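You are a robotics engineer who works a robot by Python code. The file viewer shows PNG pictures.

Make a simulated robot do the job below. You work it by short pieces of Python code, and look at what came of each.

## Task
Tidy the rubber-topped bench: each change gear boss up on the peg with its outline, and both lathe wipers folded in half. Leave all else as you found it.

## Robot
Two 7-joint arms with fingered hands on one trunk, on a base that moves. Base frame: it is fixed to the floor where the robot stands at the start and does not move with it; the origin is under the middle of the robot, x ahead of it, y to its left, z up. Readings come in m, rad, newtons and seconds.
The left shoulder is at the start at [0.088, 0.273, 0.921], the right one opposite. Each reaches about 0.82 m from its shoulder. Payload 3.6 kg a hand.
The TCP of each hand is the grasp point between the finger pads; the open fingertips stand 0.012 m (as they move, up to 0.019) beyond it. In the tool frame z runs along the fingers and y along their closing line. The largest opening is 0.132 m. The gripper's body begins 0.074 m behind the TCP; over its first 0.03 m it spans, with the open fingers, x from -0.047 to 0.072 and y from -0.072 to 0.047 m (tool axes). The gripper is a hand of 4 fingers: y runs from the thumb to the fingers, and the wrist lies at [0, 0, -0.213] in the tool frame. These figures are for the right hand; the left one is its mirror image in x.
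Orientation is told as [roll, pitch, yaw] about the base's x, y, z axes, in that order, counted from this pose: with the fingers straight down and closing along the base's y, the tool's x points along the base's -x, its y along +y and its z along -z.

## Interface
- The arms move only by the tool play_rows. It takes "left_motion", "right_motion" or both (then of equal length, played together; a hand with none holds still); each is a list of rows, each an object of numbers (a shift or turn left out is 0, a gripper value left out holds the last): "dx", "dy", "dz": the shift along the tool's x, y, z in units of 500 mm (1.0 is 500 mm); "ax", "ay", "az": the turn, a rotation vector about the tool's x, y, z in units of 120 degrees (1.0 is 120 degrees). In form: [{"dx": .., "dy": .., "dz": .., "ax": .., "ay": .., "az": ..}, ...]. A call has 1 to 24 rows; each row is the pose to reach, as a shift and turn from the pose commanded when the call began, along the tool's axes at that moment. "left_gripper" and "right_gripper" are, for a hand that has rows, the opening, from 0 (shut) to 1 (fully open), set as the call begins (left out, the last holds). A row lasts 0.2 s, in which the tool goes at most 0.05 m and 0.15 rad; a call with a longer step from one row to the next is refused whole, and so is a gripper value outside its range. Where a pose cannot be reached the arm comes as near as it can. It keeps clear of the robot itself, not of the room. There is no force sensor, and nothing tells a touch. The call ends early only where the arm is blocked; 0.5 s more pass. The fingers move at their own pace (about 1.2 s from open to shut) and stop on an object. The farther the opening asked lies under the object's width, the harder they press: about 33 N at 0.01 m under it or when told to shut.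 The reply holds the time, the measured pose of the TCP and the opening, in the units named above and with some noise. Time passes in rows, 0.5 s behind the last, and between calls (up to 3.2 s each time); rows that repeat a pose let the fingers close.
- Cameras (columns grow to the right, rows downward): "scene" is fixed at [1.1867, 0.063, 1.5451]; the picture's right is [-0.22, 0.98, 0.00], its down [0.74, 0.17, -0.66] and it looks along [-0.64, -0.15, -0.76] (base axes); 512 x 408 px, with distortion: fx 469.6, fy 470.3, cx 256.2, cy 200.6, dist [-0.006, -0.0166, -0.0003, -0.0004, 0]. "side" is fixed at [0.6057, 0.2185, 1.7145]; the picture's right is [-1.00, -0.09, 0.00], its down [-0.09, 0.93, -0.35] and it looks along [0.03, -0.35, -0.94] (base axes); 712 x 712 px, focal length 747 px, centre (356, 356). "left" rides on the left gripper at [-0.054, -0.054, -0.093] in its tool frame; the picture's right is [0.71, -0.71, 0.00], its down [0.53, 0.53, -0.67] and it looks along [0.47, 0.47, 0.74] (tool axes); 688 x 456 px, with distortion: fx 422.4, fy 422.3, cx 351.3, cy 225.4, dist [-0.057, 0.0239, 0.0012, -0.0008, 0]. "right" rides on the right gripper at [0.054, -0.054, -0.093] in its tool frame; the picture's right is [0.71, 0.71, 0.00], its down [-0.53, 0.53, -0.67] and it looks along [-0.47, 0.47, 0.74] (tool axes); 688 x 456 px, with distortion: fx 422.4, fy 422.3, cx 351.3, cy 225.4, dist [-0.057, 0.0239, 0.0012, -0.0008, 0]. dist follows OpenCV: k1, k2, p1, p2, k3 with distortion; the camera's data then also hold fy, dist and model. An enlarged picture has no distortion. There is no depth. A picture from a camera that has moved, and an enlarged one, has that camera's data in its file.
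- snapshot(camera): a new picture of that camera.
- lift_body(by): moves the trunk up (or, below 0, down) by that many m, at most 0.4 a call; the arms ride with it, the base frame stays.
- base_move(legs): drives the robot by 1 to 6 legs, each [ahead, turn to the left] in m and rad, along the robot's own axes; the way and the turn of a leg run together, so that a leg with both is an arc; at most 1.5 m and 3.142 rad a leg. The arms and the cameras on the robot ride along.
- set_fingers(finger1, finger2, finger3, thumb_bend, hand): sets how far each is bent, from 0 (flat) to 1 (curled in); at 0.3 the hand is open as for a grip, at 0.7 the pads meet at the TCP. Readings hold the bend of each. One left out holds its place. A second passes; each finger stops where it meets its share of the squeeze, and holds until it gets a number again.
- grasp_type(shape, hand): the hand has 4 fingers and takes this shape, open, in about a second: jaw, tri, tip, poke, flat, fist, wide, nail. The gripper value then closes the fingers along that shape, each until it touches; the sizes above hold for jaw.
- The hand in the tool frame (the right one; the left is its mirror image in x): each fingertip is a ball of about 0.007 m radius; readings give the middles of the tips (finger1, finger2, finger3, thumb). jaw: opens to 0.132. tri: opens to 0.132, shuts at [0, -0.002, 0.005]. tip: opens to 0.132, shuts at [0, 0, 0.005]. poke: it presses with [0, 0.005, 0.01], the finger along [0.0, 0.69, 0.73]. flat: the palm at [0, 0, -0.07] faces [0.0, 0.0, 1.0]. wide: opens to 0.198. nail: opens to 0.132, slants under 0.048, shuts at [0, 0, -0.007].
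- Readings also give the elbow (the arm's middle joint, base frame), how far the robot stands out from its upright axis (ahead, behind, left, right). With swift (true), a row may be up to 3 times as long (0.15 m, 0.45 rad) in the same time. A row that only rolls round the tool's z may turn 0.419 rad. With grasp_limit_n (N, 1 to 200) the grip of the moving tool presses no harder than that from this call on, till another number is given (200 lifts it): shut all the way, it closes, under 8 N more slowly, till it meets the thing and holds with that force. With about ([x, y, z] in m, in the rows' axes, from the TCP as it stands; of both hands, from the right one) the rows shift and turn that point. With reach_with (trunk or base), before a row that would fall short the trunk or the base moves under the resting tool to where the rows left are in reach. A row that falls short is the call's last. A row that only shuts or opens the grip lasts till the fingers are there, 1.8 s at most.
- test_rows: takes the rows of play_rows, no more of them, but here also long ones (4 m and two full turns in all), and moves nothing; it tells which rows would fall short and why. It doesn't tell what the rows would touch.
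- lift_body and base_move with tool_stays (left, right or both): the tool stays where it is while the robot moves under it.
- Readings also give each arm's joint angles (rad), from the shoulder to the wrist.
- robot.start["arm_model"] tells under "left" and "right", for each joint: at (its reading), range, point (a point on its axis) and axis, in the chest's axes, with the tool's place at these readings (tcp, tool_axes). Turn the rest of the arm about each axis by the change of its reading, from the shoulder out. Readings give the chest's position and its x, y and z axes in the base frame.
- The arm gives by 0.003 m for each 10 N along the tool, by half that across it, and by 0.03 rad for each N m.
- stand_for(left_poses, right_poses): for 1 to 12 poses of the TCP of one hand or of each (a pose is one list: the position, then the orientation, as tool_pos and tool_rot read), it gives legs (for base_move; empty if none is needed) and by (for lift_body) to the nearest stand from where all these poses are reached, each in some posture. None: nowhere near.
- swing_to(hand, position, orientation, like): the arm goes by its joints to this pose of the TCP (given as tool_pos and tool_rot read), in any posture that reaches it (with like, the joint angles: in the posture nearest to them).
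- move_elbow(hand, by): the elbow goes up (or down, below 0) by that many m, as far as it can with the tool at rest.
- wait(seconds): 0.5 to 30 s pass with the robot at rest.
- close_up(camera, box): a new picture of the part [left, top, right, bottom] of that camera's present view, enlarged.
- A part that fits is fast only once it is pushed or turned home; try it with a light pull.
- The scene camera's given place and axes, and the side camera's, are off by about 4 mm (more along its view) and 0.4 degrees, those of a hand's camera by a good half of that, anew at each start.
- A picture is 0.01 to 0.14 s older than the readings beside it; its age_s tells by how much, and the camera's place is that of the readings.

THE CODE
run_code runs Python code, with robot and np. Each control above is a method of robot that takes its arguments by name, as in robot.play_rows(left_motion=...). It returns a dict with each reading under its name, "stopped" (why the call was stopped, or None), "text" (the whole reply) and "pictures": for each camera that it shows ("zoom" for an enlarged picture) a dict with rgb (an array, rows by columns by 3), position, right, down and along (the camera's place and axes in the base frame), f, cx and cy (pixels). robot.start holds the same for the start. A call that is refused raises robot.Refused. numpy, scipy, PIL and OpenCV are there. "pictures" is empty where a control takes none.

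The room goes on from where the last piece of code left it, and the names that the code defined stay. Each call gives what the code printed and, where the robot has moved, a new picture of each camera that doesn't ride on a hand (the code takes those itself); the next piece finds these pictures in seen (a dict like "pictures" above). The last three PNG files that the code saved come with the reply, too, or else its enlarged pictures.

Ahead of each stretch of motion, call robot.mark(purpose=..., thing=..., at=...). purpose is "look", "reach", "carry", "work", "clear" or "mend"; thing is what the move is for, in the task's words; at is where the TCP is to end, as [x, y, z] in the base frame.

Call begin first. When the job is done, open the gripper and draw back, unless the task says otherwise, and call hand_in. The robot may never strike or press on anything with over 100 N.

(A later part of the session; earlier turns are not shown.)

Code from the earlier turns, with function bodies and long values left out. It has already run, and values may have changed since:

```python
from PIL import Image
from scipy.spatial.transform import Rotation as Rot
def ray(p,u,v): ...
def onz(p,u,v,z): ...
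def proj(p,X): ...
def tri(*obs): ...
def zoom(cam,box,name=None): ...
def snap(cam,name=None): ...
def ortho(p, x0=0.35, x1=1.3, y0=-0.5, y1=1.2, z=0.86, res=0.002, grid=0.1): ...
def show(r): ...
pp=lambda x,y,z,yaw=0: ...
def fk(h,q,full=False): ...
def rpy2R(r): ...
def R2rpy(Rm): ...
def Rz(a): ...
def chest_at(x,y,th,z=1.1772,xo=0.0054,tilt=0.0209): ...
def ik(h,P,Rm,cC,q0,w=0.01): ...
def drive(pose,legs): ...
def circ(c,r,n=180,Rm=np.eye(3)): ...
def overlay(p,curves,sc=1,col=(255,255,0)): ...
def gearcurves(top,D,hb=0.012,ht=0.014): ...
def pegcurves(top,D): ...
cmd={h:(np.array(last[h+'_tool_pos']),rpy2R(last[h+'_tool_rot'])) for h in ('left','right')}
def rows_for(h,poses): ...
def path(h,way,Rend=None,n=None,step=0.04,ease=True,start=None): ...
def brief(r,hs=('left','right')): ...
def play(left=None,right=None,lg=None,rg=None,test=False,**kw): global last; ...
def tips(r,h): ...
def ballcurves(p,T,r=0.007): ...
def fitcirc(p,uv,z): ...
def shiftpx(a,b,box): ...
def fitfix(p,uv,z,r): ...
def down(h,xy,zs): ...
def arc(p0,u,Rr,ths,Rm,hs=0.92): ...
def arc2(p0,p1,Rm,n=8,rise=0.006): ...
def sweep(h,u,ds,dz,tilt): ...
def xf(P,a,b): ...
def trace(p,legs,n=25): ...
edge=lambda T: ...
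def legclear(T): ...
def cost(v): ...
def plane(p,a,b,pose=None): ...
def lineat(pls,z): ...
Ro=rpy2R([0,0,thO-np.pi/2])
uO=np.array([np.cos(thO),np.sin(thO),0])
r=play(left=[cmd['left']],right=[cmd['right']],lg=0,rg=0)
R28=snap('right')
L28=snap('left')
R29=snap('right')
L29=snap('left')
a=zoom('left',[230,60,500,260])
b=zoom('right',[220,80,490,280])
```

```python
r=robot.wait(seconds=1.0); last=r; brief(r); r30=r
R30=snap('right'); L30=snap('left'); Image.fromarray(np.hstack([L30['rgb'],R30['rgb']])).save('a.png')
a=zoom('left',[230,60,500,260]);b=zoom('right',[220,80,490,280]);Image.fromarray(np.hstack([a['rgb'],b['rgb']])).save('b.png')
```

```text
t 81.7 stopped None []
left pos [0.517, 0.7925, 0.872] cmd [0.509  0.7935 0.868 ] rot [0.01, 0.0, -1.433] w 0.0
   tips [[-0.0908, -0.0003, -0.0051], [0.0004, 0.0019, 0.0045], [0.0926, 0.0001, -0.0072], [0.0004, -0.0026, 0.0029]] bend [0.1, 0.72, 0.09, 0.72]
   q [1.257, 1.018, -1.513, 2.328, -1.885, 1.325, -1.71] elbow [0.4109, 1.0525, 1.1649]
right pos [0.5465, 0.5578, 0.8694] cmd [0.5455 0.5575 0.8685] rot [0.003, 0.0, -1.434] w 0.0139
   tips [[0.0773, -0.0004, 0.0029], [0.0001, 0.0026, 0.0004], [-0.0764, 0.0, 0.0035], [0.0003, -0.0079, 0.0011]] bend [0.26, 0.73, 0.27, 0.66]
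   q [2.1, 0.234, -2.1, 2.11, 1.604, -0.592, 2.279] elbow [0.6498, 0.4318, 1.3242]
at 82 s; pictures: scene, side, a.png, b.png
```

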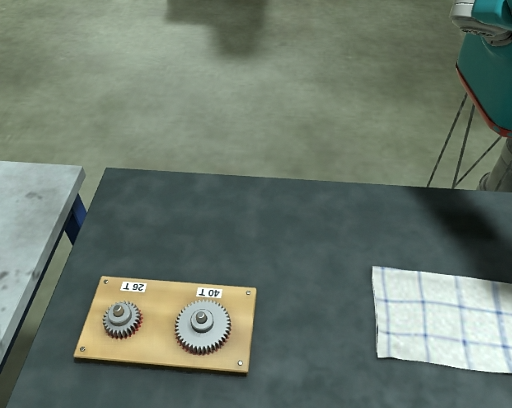

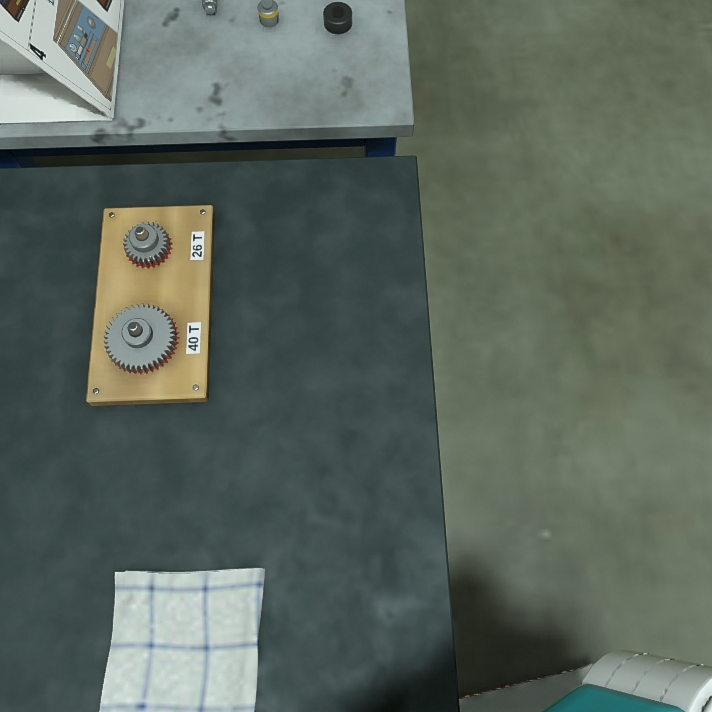

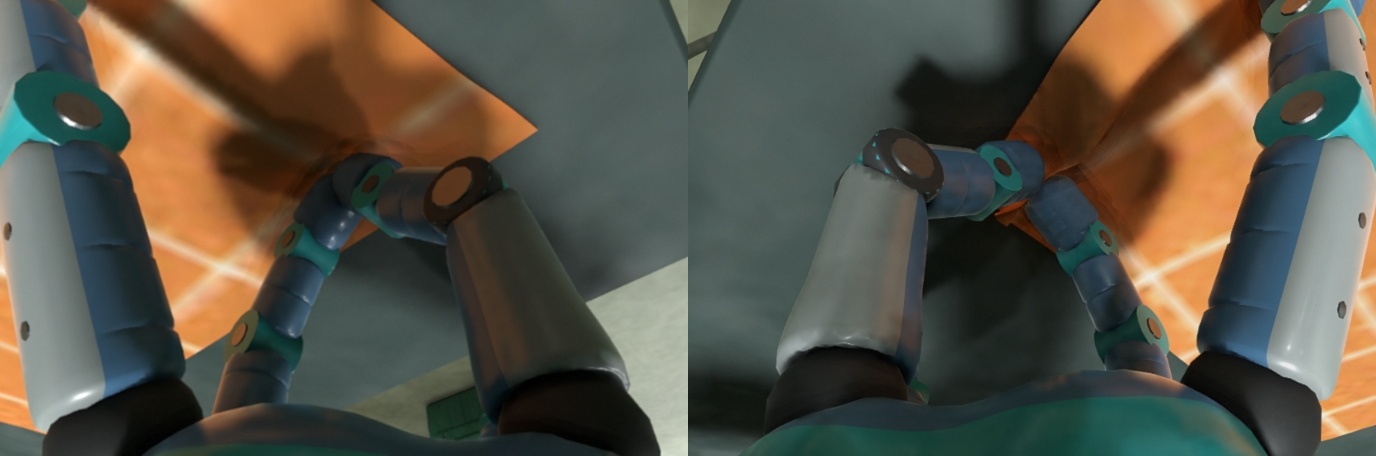

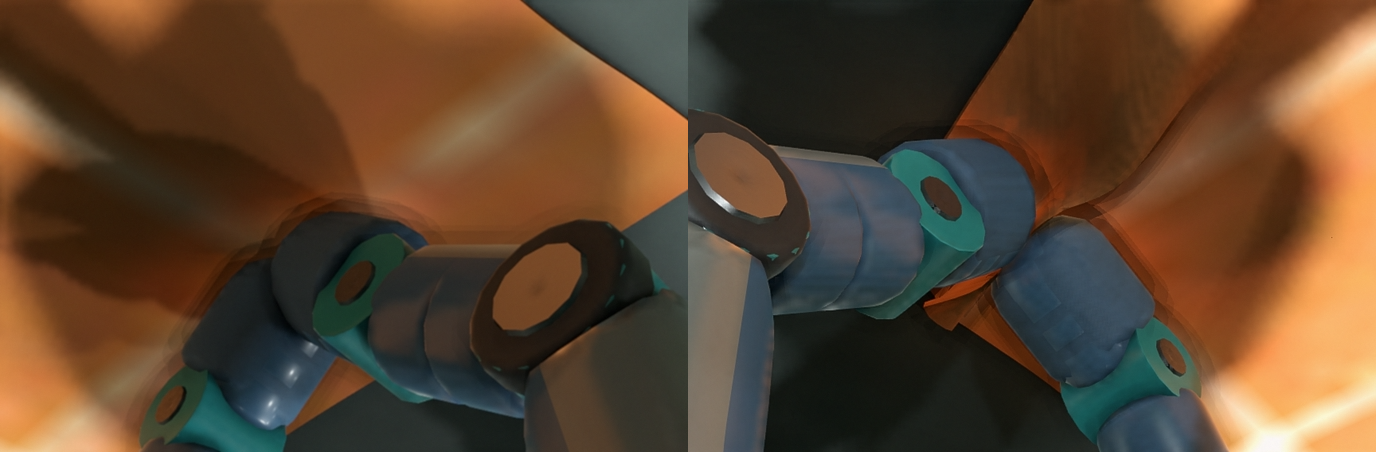

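```python
cN=onz(L30,538,130,0.860);e2=onz(L30,420,38,0.860);print(cN,e2)
robot.mark(purpose='mend',thing='orange lathe wiper, left near corner',at=[0.507,0.791,0.87])
Rt=Rot.from_rotvec(np.cross(uO,[0,0,1])*0.015).as_matrix()@Ro
r=play(left=[(np.array([0.508,0.793,0.877]),Ro),(np.array([0.505,0.7925,0.882]),Rt),(np.array([0.502,0.792,0.882]),Rt),(np.array([0.501,0.792,0.877]),Rt)],lg=0.455); r31=r
L31=snap('left');print(tips(r,'left')[[1,3]])
Image.fromarray(overlay(L31,foot(r,'left'),sc=1.5)).save('a.png')
Image.fromarray(ortho(L31,0.44,0.64,0.70,0.90,0.860,0.0004,0.02)).save('b.png')
```

```text
[0.4647 0.8112 0.86  ] [0.4784 0.7697 0.86  ]
t 83.0 stopped None [("left joints allow a turn about the tool's z of", [1.396, -4.887])]
left pos [0.505, 0.7915, 0.8781] cmd [0.501 0.792 0.877] rot [0.015, 0.002, -1.434] w 0.0589
   tips [[-0.0927, 0.0, -0.0054], [0.0001, 0.0363, 0.0057], [0.0967, -0.0002, -0.0091], [0.0, -0.0369, 0.0053]] bend [0.08, 0.52, 0.06, 0.52]
   q [1.258, 1.033, -1.51, 2.382, -1.895, 1.339, -1.674] elbow [0.4042, 1.0528, 1.1667]
[[0.541  0.7966 0.8729]
 [0.4685 0.7865 0.8722]]
at 83 s; pictures: scene, side, a.png, b.png
```

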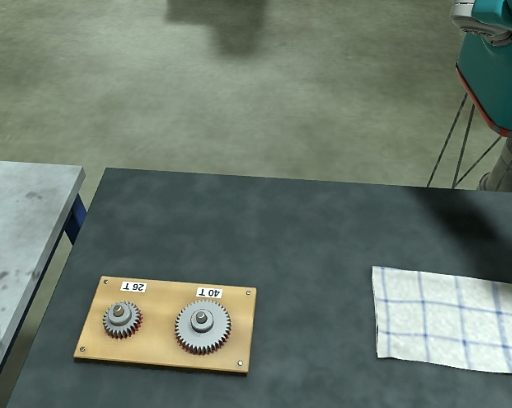

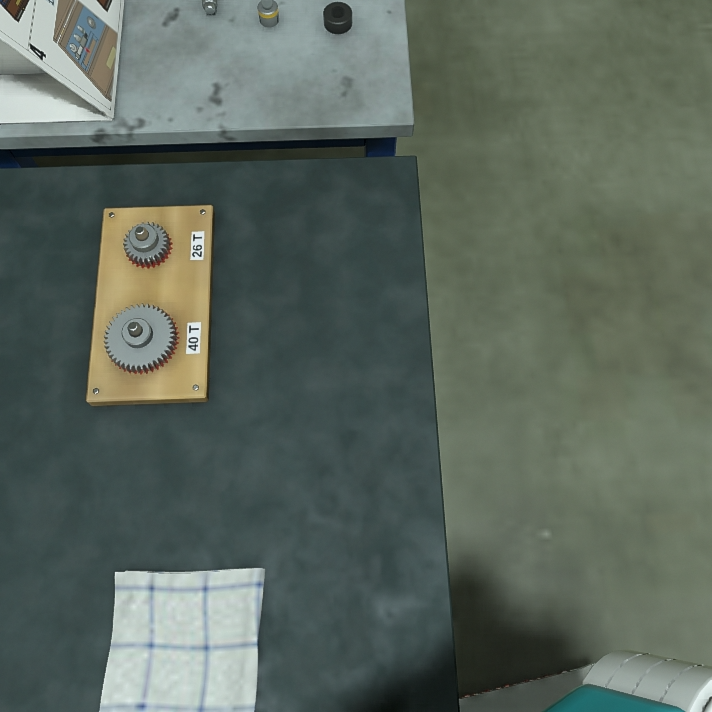

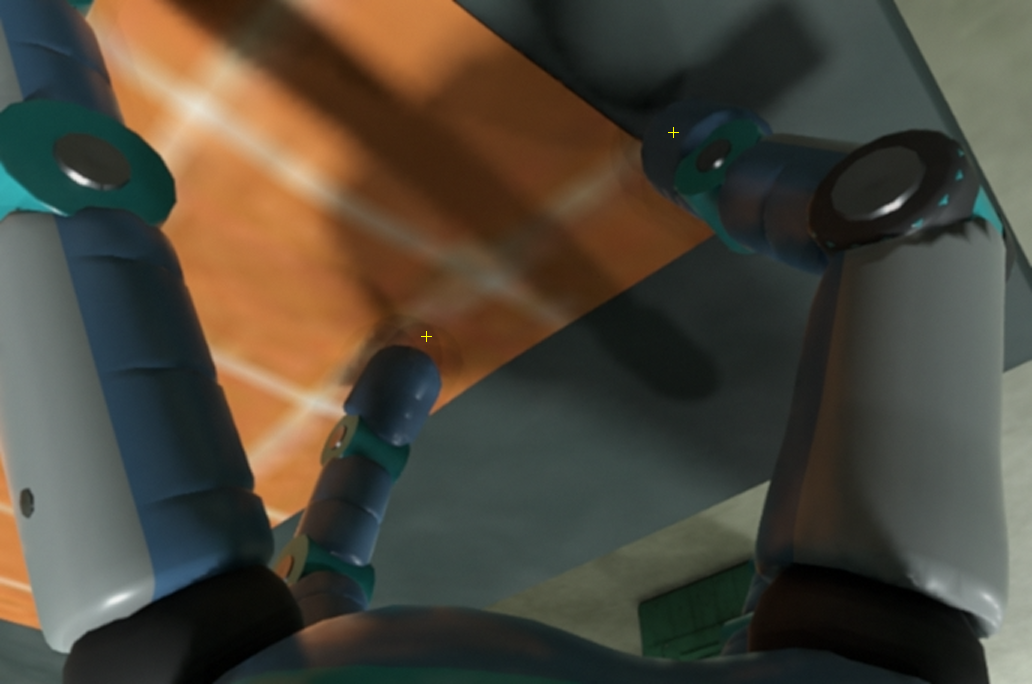

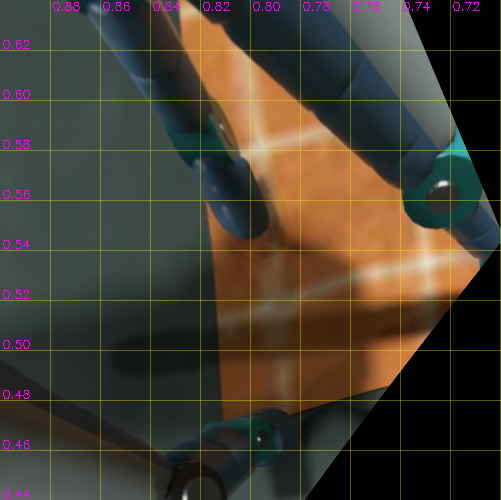

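```python
robot.mark(purpose='mend',thing='orange lathe wiper, left near corner',at=[0.505,0.792,0.868])
r=play(left=[(np.array([0.5,0.792,z]),Rt) for z in (0.871,0.868)])
r=play(left=[cmd['left']]*5,lg=0); r32=r
L32=snap('left','a'); zoom('left',[230,60,500,260],'b')
```

```text
t 83.7 stopped None [("left joints allow a turn about the tool's z of", [1.396, -4.887])]
left pos [0.5048, 0.7918, 0.8736] cmd [0.5   0.792 0.868] rot [0.014, 0.001, -1.434] w 0.0603
   tips [[-0.0927, 0.0, -0.0054], [0.0002, 0.0373, 0.0052], [0.0967, -0.0002, -0.0091], [0.0, -0.0369, 0.0053]] bend [0.08, 0.52, 0.06, 0.52]
   q [1.267, 1.031, -1.538, 2.375, -1.906, 1.316, -1.672] elbow [0.4099, 1.052, 1.1695]
t 86.0 stopped None [("left joints allow a turn about the tool's z of", [1.396, -4.887])]
left pos [0.5047, 0.792, 0.8712] cmd [0.5   0.792 0.868] rot [0.01, 0.004, -1.434] w 0.0428
   tips [[-0.0927, 0.0, -0.0054], [-0.0002, 0.0234, 0.0018], [0.0948, 0.0, -0.0077], [-0.0004, -0.0186, 0.0016]] bend [0.08, 0.61, 0.07, 0.6]
   q [1.265, 1.03, -1.541, 2.37, -1.906, 1.314, -1.676] elbow [0.4092, 1.0535, 1.1678]
at 87 s; pictures: scene, side, a.png, b.png
```

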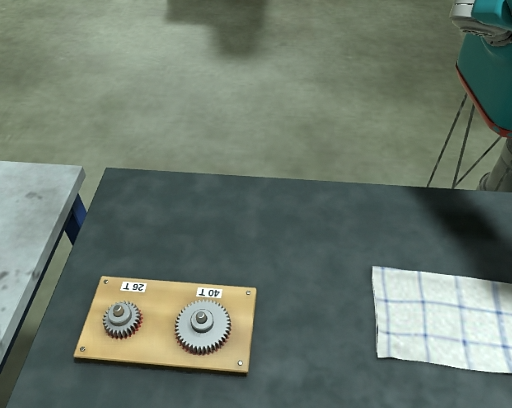

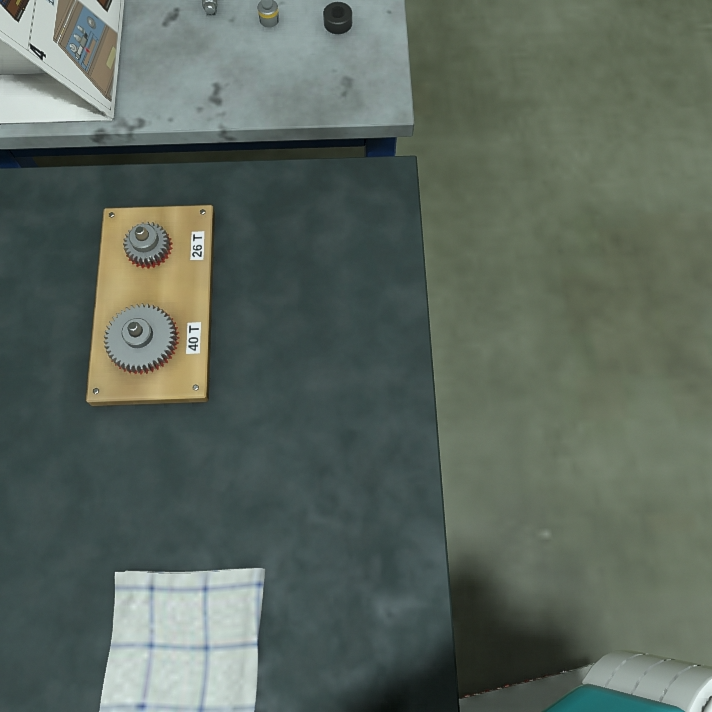

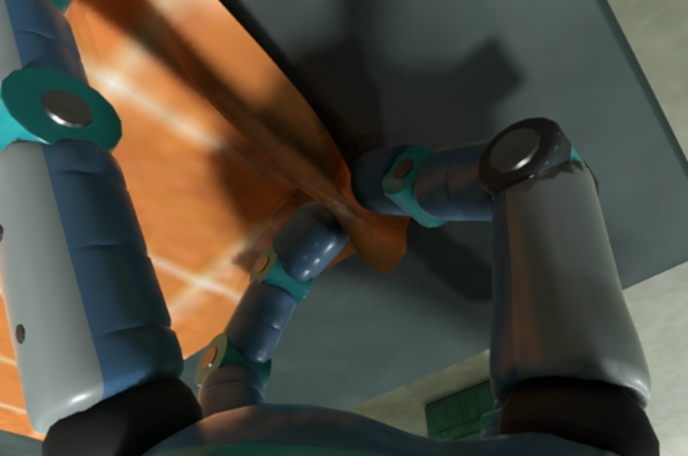

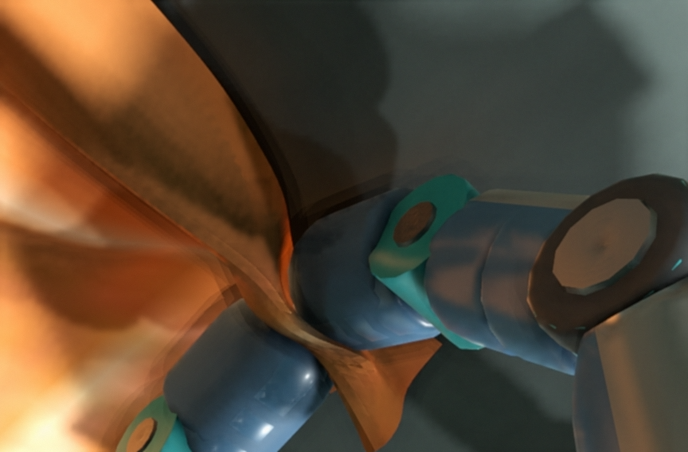

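```python
pL0=cmd['left'][0].copy();pR0=cmd['right'][0].copy()
robot.mark(purpose='work',thing='orange lathe wiper, fold in half',at=[0.775,0.59,0.886])
ths=[1,4,10,19,29,38]
r=play(left=arc(pL0,uO,0.108,ths,Ro),right=arc(pR0,uO,0.108,ths,Ro)); r33=r
R33=snap('right'); L33=snap('left'); Image.fromarray(np.hstack([L33['rgb'],R33['rgb']])).save('a.png')
a=zoom('left',[230,80,500,280]);b=zoom('right',[220,80,490,280]);Image.fromarray(np.hstack([a['rgb'],b['rgb']])).save('b.png')
```

```text
t 88.8 stopped None [("left joints allow a turn about the tool's z of", [1.222, -4.712]), ("right joints allow a turn about the tool's z of", [1.396, -5.061])]
left pos [0.5268, 0.7953, 0.9303] cmd [0.5227 0.795  0.9292] rot [0.0, 0.002, -1.433] w 0.01
   tips [[-0.0815, -0.0004, 0.0018], [0.0002, 0.0058, -0.0003], [0.0752, 0.0002, 0.0041], [0.0002, -0.0046, 0.0024]] bend [0.2, 0.72, 0.28, 0.69]
   q [1.389, 1.073, -1.436, 2.344, -1.676, 1.368, -1.756] elbow [0.4082, 1.0537, 1.2081]
right pos [0.5696, 0.5622, 0.9288] cmd [0.5682 0.5605 0.9297] rot [0.003, -0.003, -1.437] w 0.0138
   tips [[0.0748, 0.0, 0.0034], [-0.0004, 0.0037, 0.0007], [-0.0756, -0.0001, 0.0042], [0.0003, -0.0079, 0.0011]] bend [0.28, 0.73, 0.27, 0.66]
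   q [2.162, 0.4, -2.012, 2.121, 1.833, -0.707, 2.03] elbow [0.6517, 0.3858, 1.3576]
at 89 s; pictures: scene, side, a.png, b.png
```

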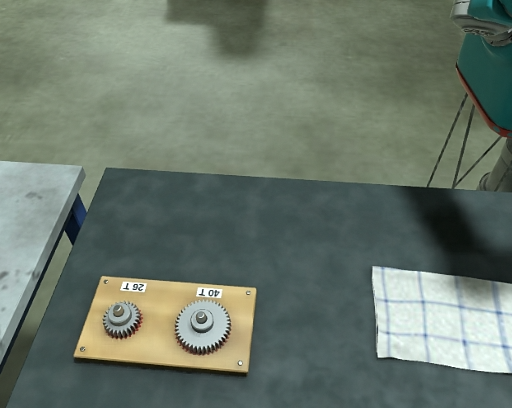

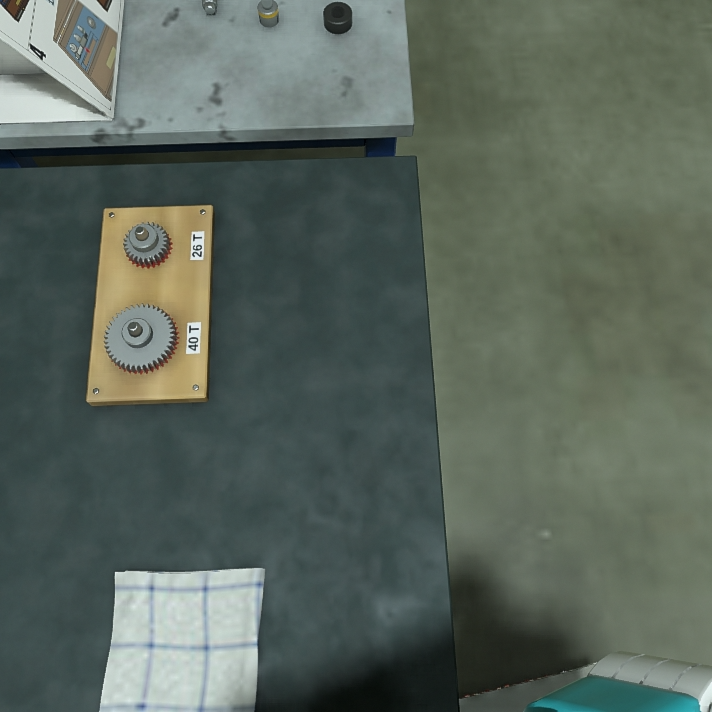

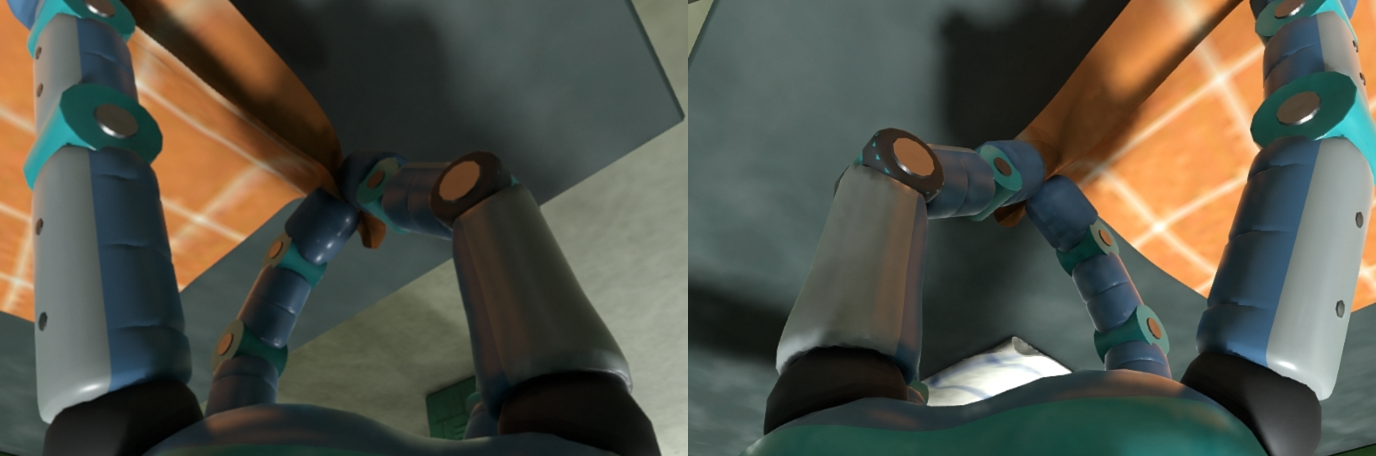

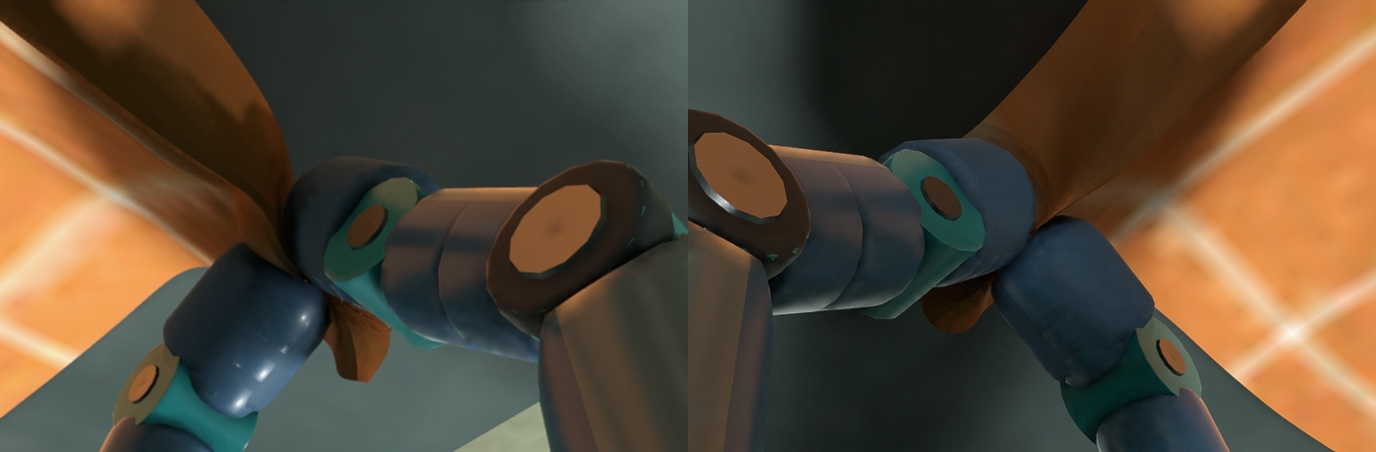

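```python
ths=[46,58,72,86,98,106]
r=play(left=arc(pL0,uO,0.108,ths,Ro),right=arc(pR0,uO,0.108,ths,Ro)); r34=r
R34=snap('right'); L34=snap('left'); Image.fromarray(np.hstack([L34['rgb'],R34['rgb']])).save('a.png')
a=zoom('left',[200,30,500,280]);b=zoom('right',[220,30,520,280]);Image.fromarray(np.hstack([a['rgb'],b['rgb']])).save('b.png')
```

```text
t 90.5 stopped None [("left joints allow a turn about the tool's z of", [0.873, -5.061]), ("right joints allow a turn about the tool's z of", [1.92, -4.538])]
left pos [0.6411, 0.8081, 0.9646] cmd [0.6366 0.8103 0.9635] rot [-0.002, 0.003, -1.436] w 0.01
   tips [[-0.0815, -0.0004, 0.0018], [0.0002, 0.0058, -0.0003], [0.0752, 0.0002, 0.0041], [0.0002, -0.0046, 0.0024]] bend [0.2, 0.72, 0.28, 0.69]
   q [1.473, 0.929, -1.375, 1.888, -1.527, 1.436, -2.065] elbow [0.4487, 1.0212, 1.2188]
right pos [0.6871, 0.5759, 0.965] cmd [0.6821 0.5758 0.964 ] rot [0.002, -0.003, -1.437] w 0.0138
   tips [[0.0748, 0.0, 0.0034], [-0.0004, 0.0037, 0.0007], [-0.0756, -0.0001, 0.0042], [0.0003, -0.0079, 0.0011]] bend [0.28, 0.73, 0.27, 0.66]
   q [2.044, 0.564, -1.969, 1.808, 2.018, -0.937, 1.541] elbow [0.685, 0.3356, 1.3385]
at 91 s; pictures: scene, side, a.png, b.png
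```

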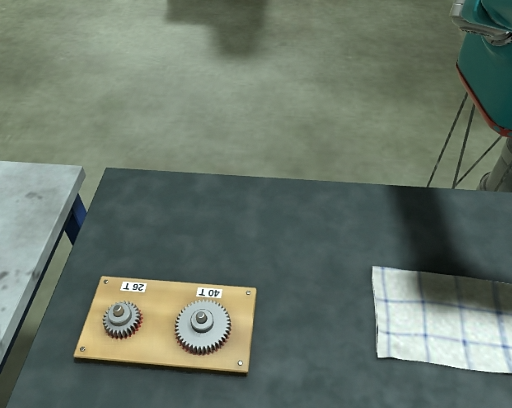

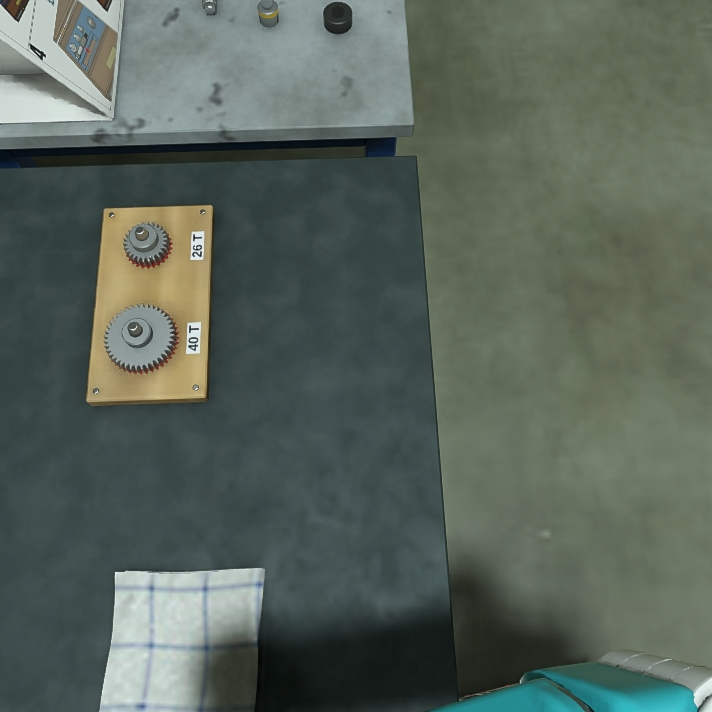

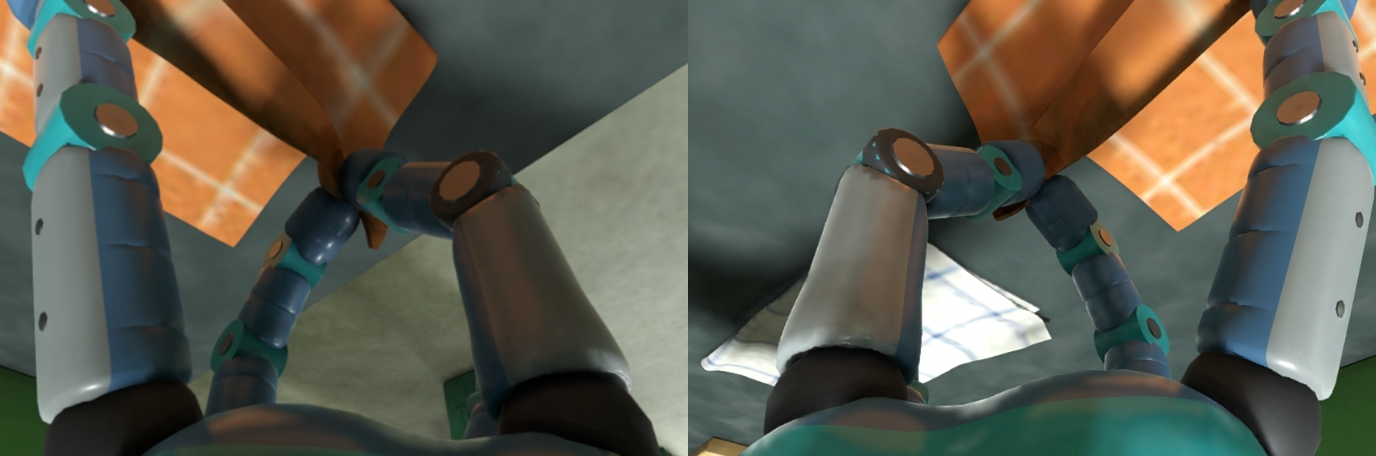

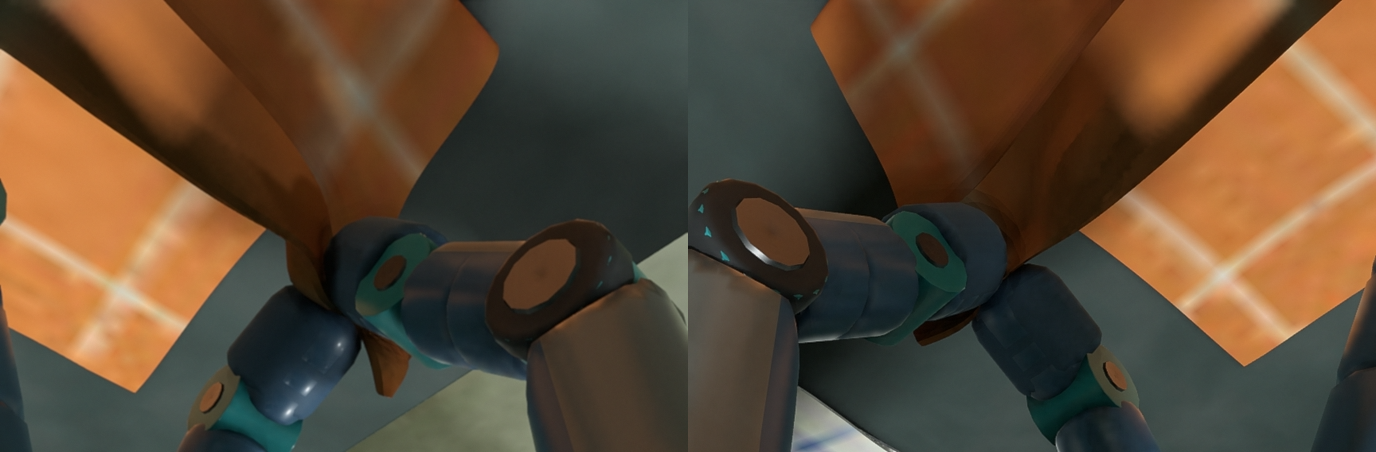

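```python
FL=onz(L34,234,247,0.860);FR=onz(R34,490,232,0.857);print(FL,FR)
print('white FL top',onz(R34,1051-688,339,0.862),'bottom',onz(R34,1038-688,309,0.858))
vO=np.array([-uO[1],uO[0],0])
eL=FL-0.062*uO-0.021*vO-[0.004,-0.002,0];eR=FR-0.062*uO+0.020*vO-[0.003,0,0];eL[2]=0.903;eR[2]=0.904;print(eL,eR)
def arc3(p0,p1,Rm,ts=(0.12,0.36,0.62,0.85,1.0)):
    p0=np.array(p0);p1=np.array(p1);out=[]
    for t in ts:
        p=p0+(p1-p0)*(t+0.22*np.sin(np.pi*t)*0.6);p[2]=p0[2]+(p1[2]-p0[2])*(t-0.22*np.sin(np.pi*t)*0.6);out.append((p,Rm))
    return out
pl=arc3(cmd['left'][0],eL,Ro);pr=arc3(cmd['right'][0],eR,Ro)
t=play(left=pl,right=pr,test=True)
if t.startswith('every'):
    robot.mark(purpose='work',thing='orange lathe wiper, fold in half',at=[float(v) for v in eR])
    r=play(left=pl,right=pr); r35=r
    R35=snap('right'); L35=snap('left'); Image.fromarray(np.hstack([L35['rgb'],R35['rgb']])).save('a.png')
    Image.fromarray(np.hstack([ortho(L35,0.58,0.86,0.70,0.92,0.862,0.0005,0.02),ortho(R35,0.58,0.86,0.5,0.72,0.859,0.0005,0.02)])).save('b.png')
```

```text
[0.7774 0.8568 0.86  ] [0.8309 0.5792 0.857 ]
white FL top [0.8756 0.4428 0.862 ] bottom [0.8403 0.456  0.858 ]
[0.7148 0.8298 0.903 ] [0.7638 0.5908 0.904 ]
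every row is in reach
left fingertips at the last pose, as now bent (base frame): [[0.73, 0.749, 0.902], [0.726, 0.83, 0.905], [0.71, 0.903, 0.901], [0.716, 0.828, 0.902]]
right fingertips at the last pose, as now bent (base frame): [[0.756, 0.666, 0.9], [0.769, 0.592, 0.903], [0.776, 0.517, 0.9], [0.758, 0.59, 0.903]]
t 92.4 stopped None [("left joints allow a turn about the tool's z of", [0.698, -5.236]), ("right joints allow a turn about the tool's z of", [2.094, -4.363])]
left pos [0.7197, 0.8307, 0.9052] cmd [0.7148 0.8298 0.903 ] rot [-0.002, 0.002, -1.436] w 0.01
   tips [[-0.0815, -0.0004, 0.0018], [0.0002, 0.0058, -0.0003], [0.0752, 0.0002, 0.0041], [0.0002, -0.0046, 0.0024]] bend [0.2, 0.72, 0.28, 0.69]
   q [1.405, 0.749, -1.415, 1.48, -1.585, 1.374, -2.309] elbow [0.4835, 0.9894, 1.1763]
right pos [0.7662, 0.592, 0.9043] cmd [0.7638 0.5908 0.904 ] rot [0.002, -0.001, -1.437] w 0.0138
   tips [[0.0748, 0.0, 0.0034], [0.0008, 0.0026, 0.0004], [-0.0756, -0.0001, 0.0042], [0.0003, -0.0079, 0.0011]] bend [0.28, 0.73, 0.27, 0.66]
   q [1.845, 0.468, -1.99, 1.443, 2.016, -0.97, 1.293] elbow [0.7018, 0.3519, 1.2703]
at 92 s; pictures: scene, side, a.png, b.png
```

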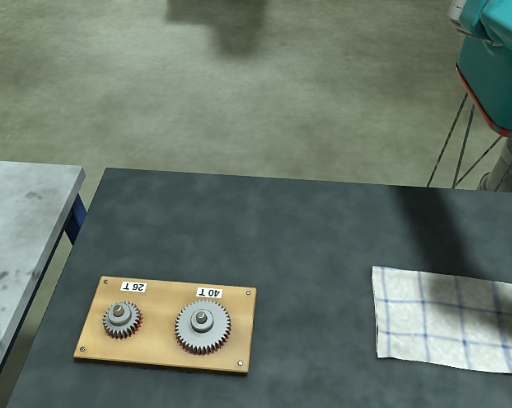

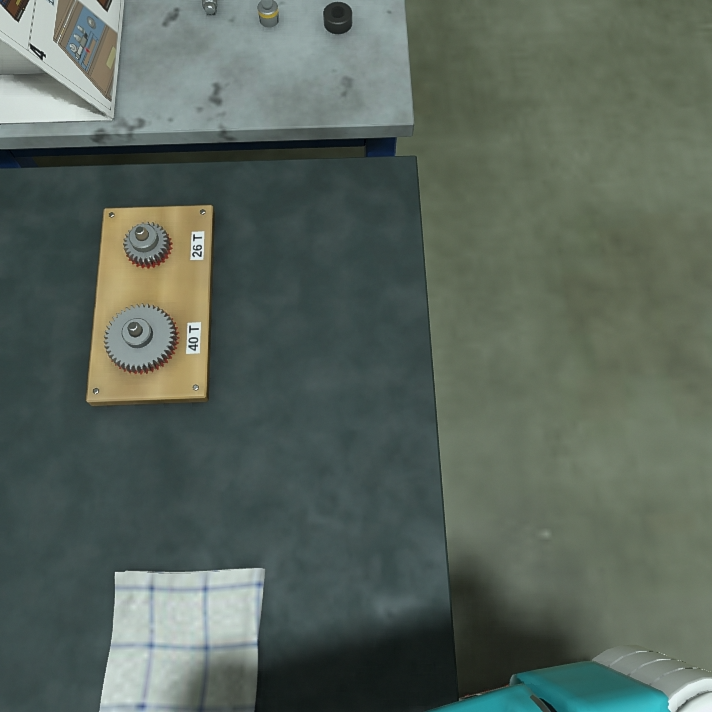

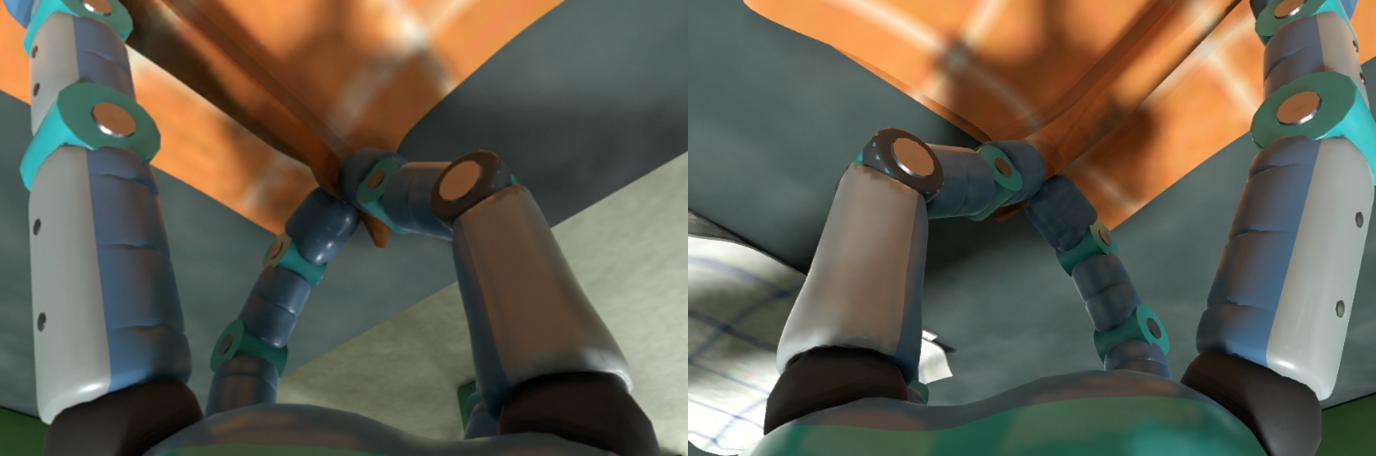

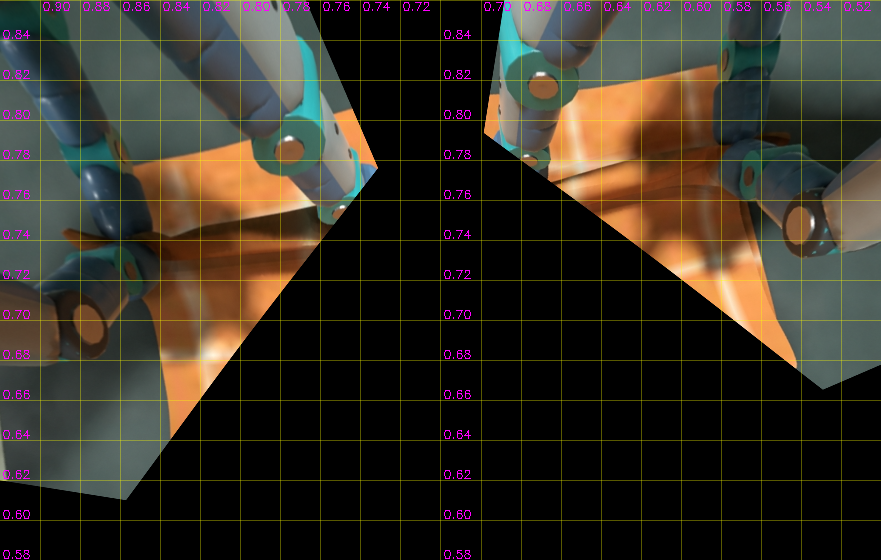

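```python
robot.mark(purpose='work',thing='orange lathe wiper, fold in half',at=[0.77,0.592,0.889])
f=lambda h,d,z:(np.r_[(cmd[h][0]+uO*d)[:2],z],Ro)
r=play(left=[f('left',0.003,0.894),f('left',0.004,0.887)],right=[f('right',0.005,0.896),f('right',0.008,0.889)])
r=play(left=[cmd['left']],right=[cmd['right']],lg=0.62,rg=0.62); r36=r
R36=snap('right'); L36=snap('left'); Image.fromarray(np.hstack([L36['rgb'],R36['rgb']])).save('a.png')
```

```text
t 93.3 stopped None [("left joints allow a turn about the tool's z of", [0.524, -5.236]), ("right joints allow a turn about the tool's z of", [2.094, -4.363])]
left pos [0.7228, 0.8303, 0.8894] cmd [0.7187 0.8303 0.887 ] rot [0.0, 0.002, -1.436] w 0.01
   tips [[-0.0817, -0.0003, 0.0017], [0.0002, 0.0058, -0.0003], [0.0752, 0.0002, 0.0041], [0.0002, -0.0046, 0.0024]] bend [0.2, 0.72, 0.28, 0.69]
   q [1.384, 0.724, -1.426, 1.443, -1.602, 1.351, -2.323] elbow [0.4829, 0.9862, 1.1659]
right pos [0.7738, 0.5921, 0.8896] cmd [0.7717 0.5919 0.889 ] rot [0.002, -0.001, -1.437] w 0.0136
   tips [[0.0748, 0.0, 0.0034], [0.0008, 0.0026, 0.0004], [-0.0756, -0.0001, 0.0042], [0.0003, -0.0079, 0.0011]] bend [0.28, 0.73, 0.27, 0.66]
   q [1.806, 0.447, -1.991, 1.395, 2.005, -0.967, 1.271] elbow [0.7074, 0.3546, 1.26]
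t 94.5 stopped None [("left joints allow a turn about the tool's z of", [0.524, -5.236]), ("right joints allow a turn about the tool's z of", [2.094, -4.363])]
left pos [0.7234, 0.8315, 0.8891] cmd [0.7187 0.8303 0.887 ] rot [0.001, 0.003, -1.432] w 0.082
   tips [[-0.0957, 0.0002, -0.0085], [0.0004, 0.0473, 0.005], [0.0957, 0.0003, -0.0081], [0.0003, -0.0481, 0.005]] bend [0.05, 0.45, 0.06, 0.45]
   q [1.384, 0.724, -1.428, 1.445, -1.604, 1.351, -2.323] elbow [0.4854, 0.9848, 1.1685]
right pos [0.7738, 0.5919, 0.8892] cmd [0.7717 0.5919 0.889 ] rot [0.003, -0.003, -1.437] w 0.0829
   tips [[0.0952, 0.0004, -0.008], [0.0002, 0.0476, 0.0057], [-0.0965, -0.0003, -0.0083], [0.0, -0.0481, 0.0053]] bend [0.06, 0.45, 0.05, 0.45]
   q [1.806, 0.447, -1.993, 1.395, 2.004, -0.967, 1.271] elbow [0.7074, 0.3546, 1.26]
at 95 s; pictures: scene, side, a.png
```

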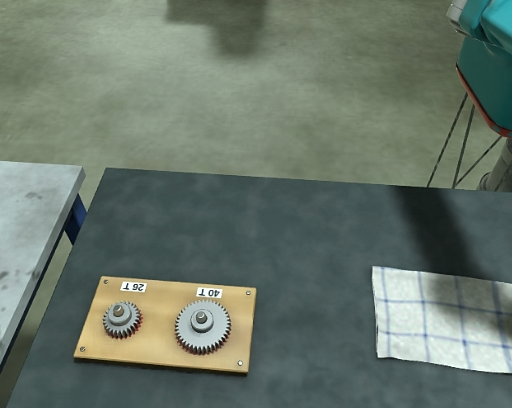

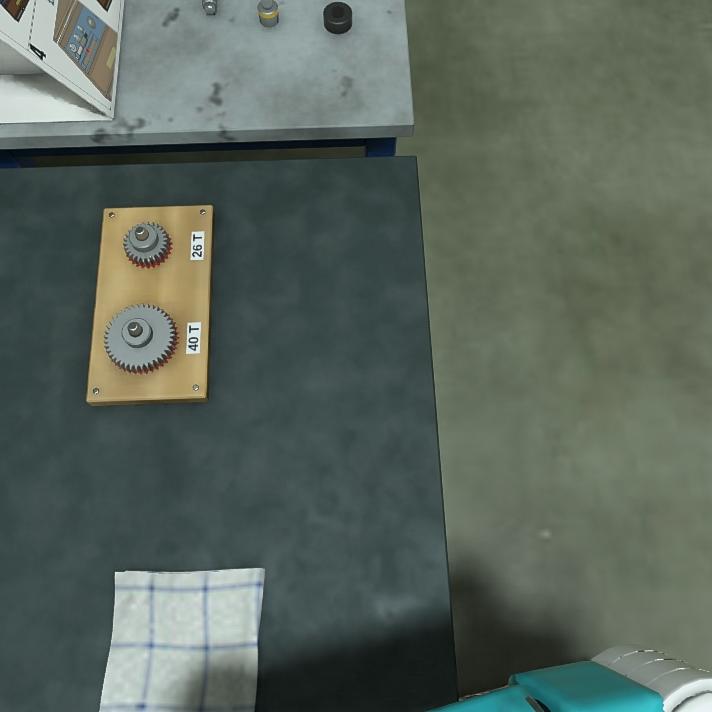

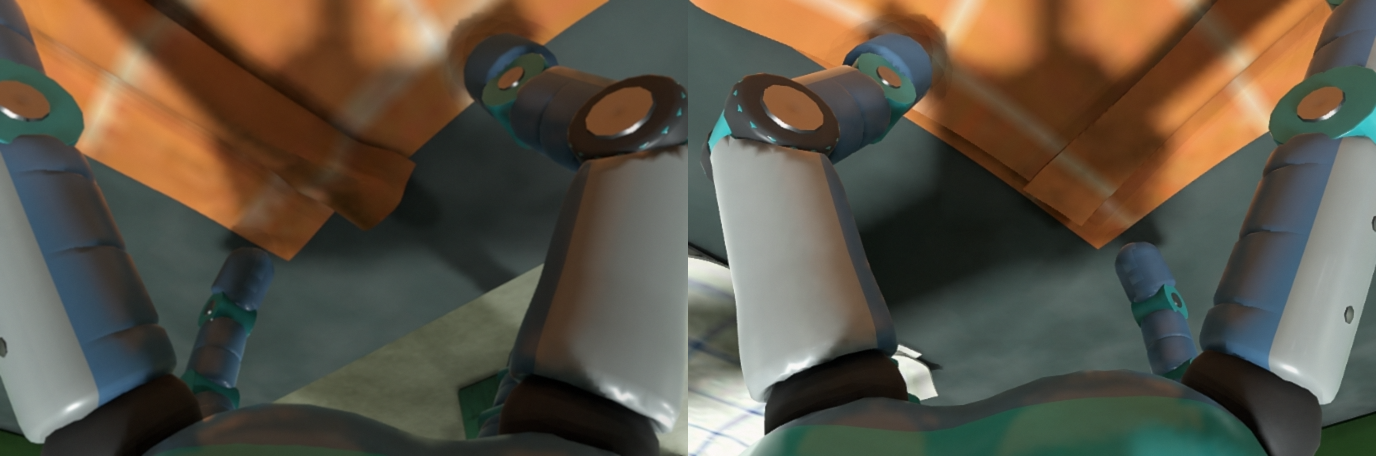

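```python
R37=snap('right'); L37=snap('left')
a=zoom('left',[130,40,460,280]);b=zoom('right',[220,40,550,280]);Image.fromarray(np.hstack([a['rgb'],b['rgb']])).save('a.png');zL37,zR37=a,b
Image.fromarray(np.hstack([ortho(L37,0.64,0.86,0.72,0.92,0.864,0.0004,0.02),ortho(R37,0.64,0.86,0.52,0.72,0.861,0.0004,0.02)])).save('b.png')
Image.fromarray(np.hstack([L37['rgb'],R37['rgb']])).save('c.png')
print(tips(r36,'left'),tips(r36,'right'))
```

```text
[[0.7368 0.7367 0.8973]
 [0.7702 0.8385 0.8841]
 [0.7105 0.9263 0.8975]
 [0.6757 0.8252 0.8841]] [[0.7615 0.6863 0.8969]
 [0.821  0.5984 0.8836]
 [0.7863 0.4962 0.8978]
 [0.7261 0.5855 0.8838]]
at 95 s; pictures: a.png, b.png, c.png
```

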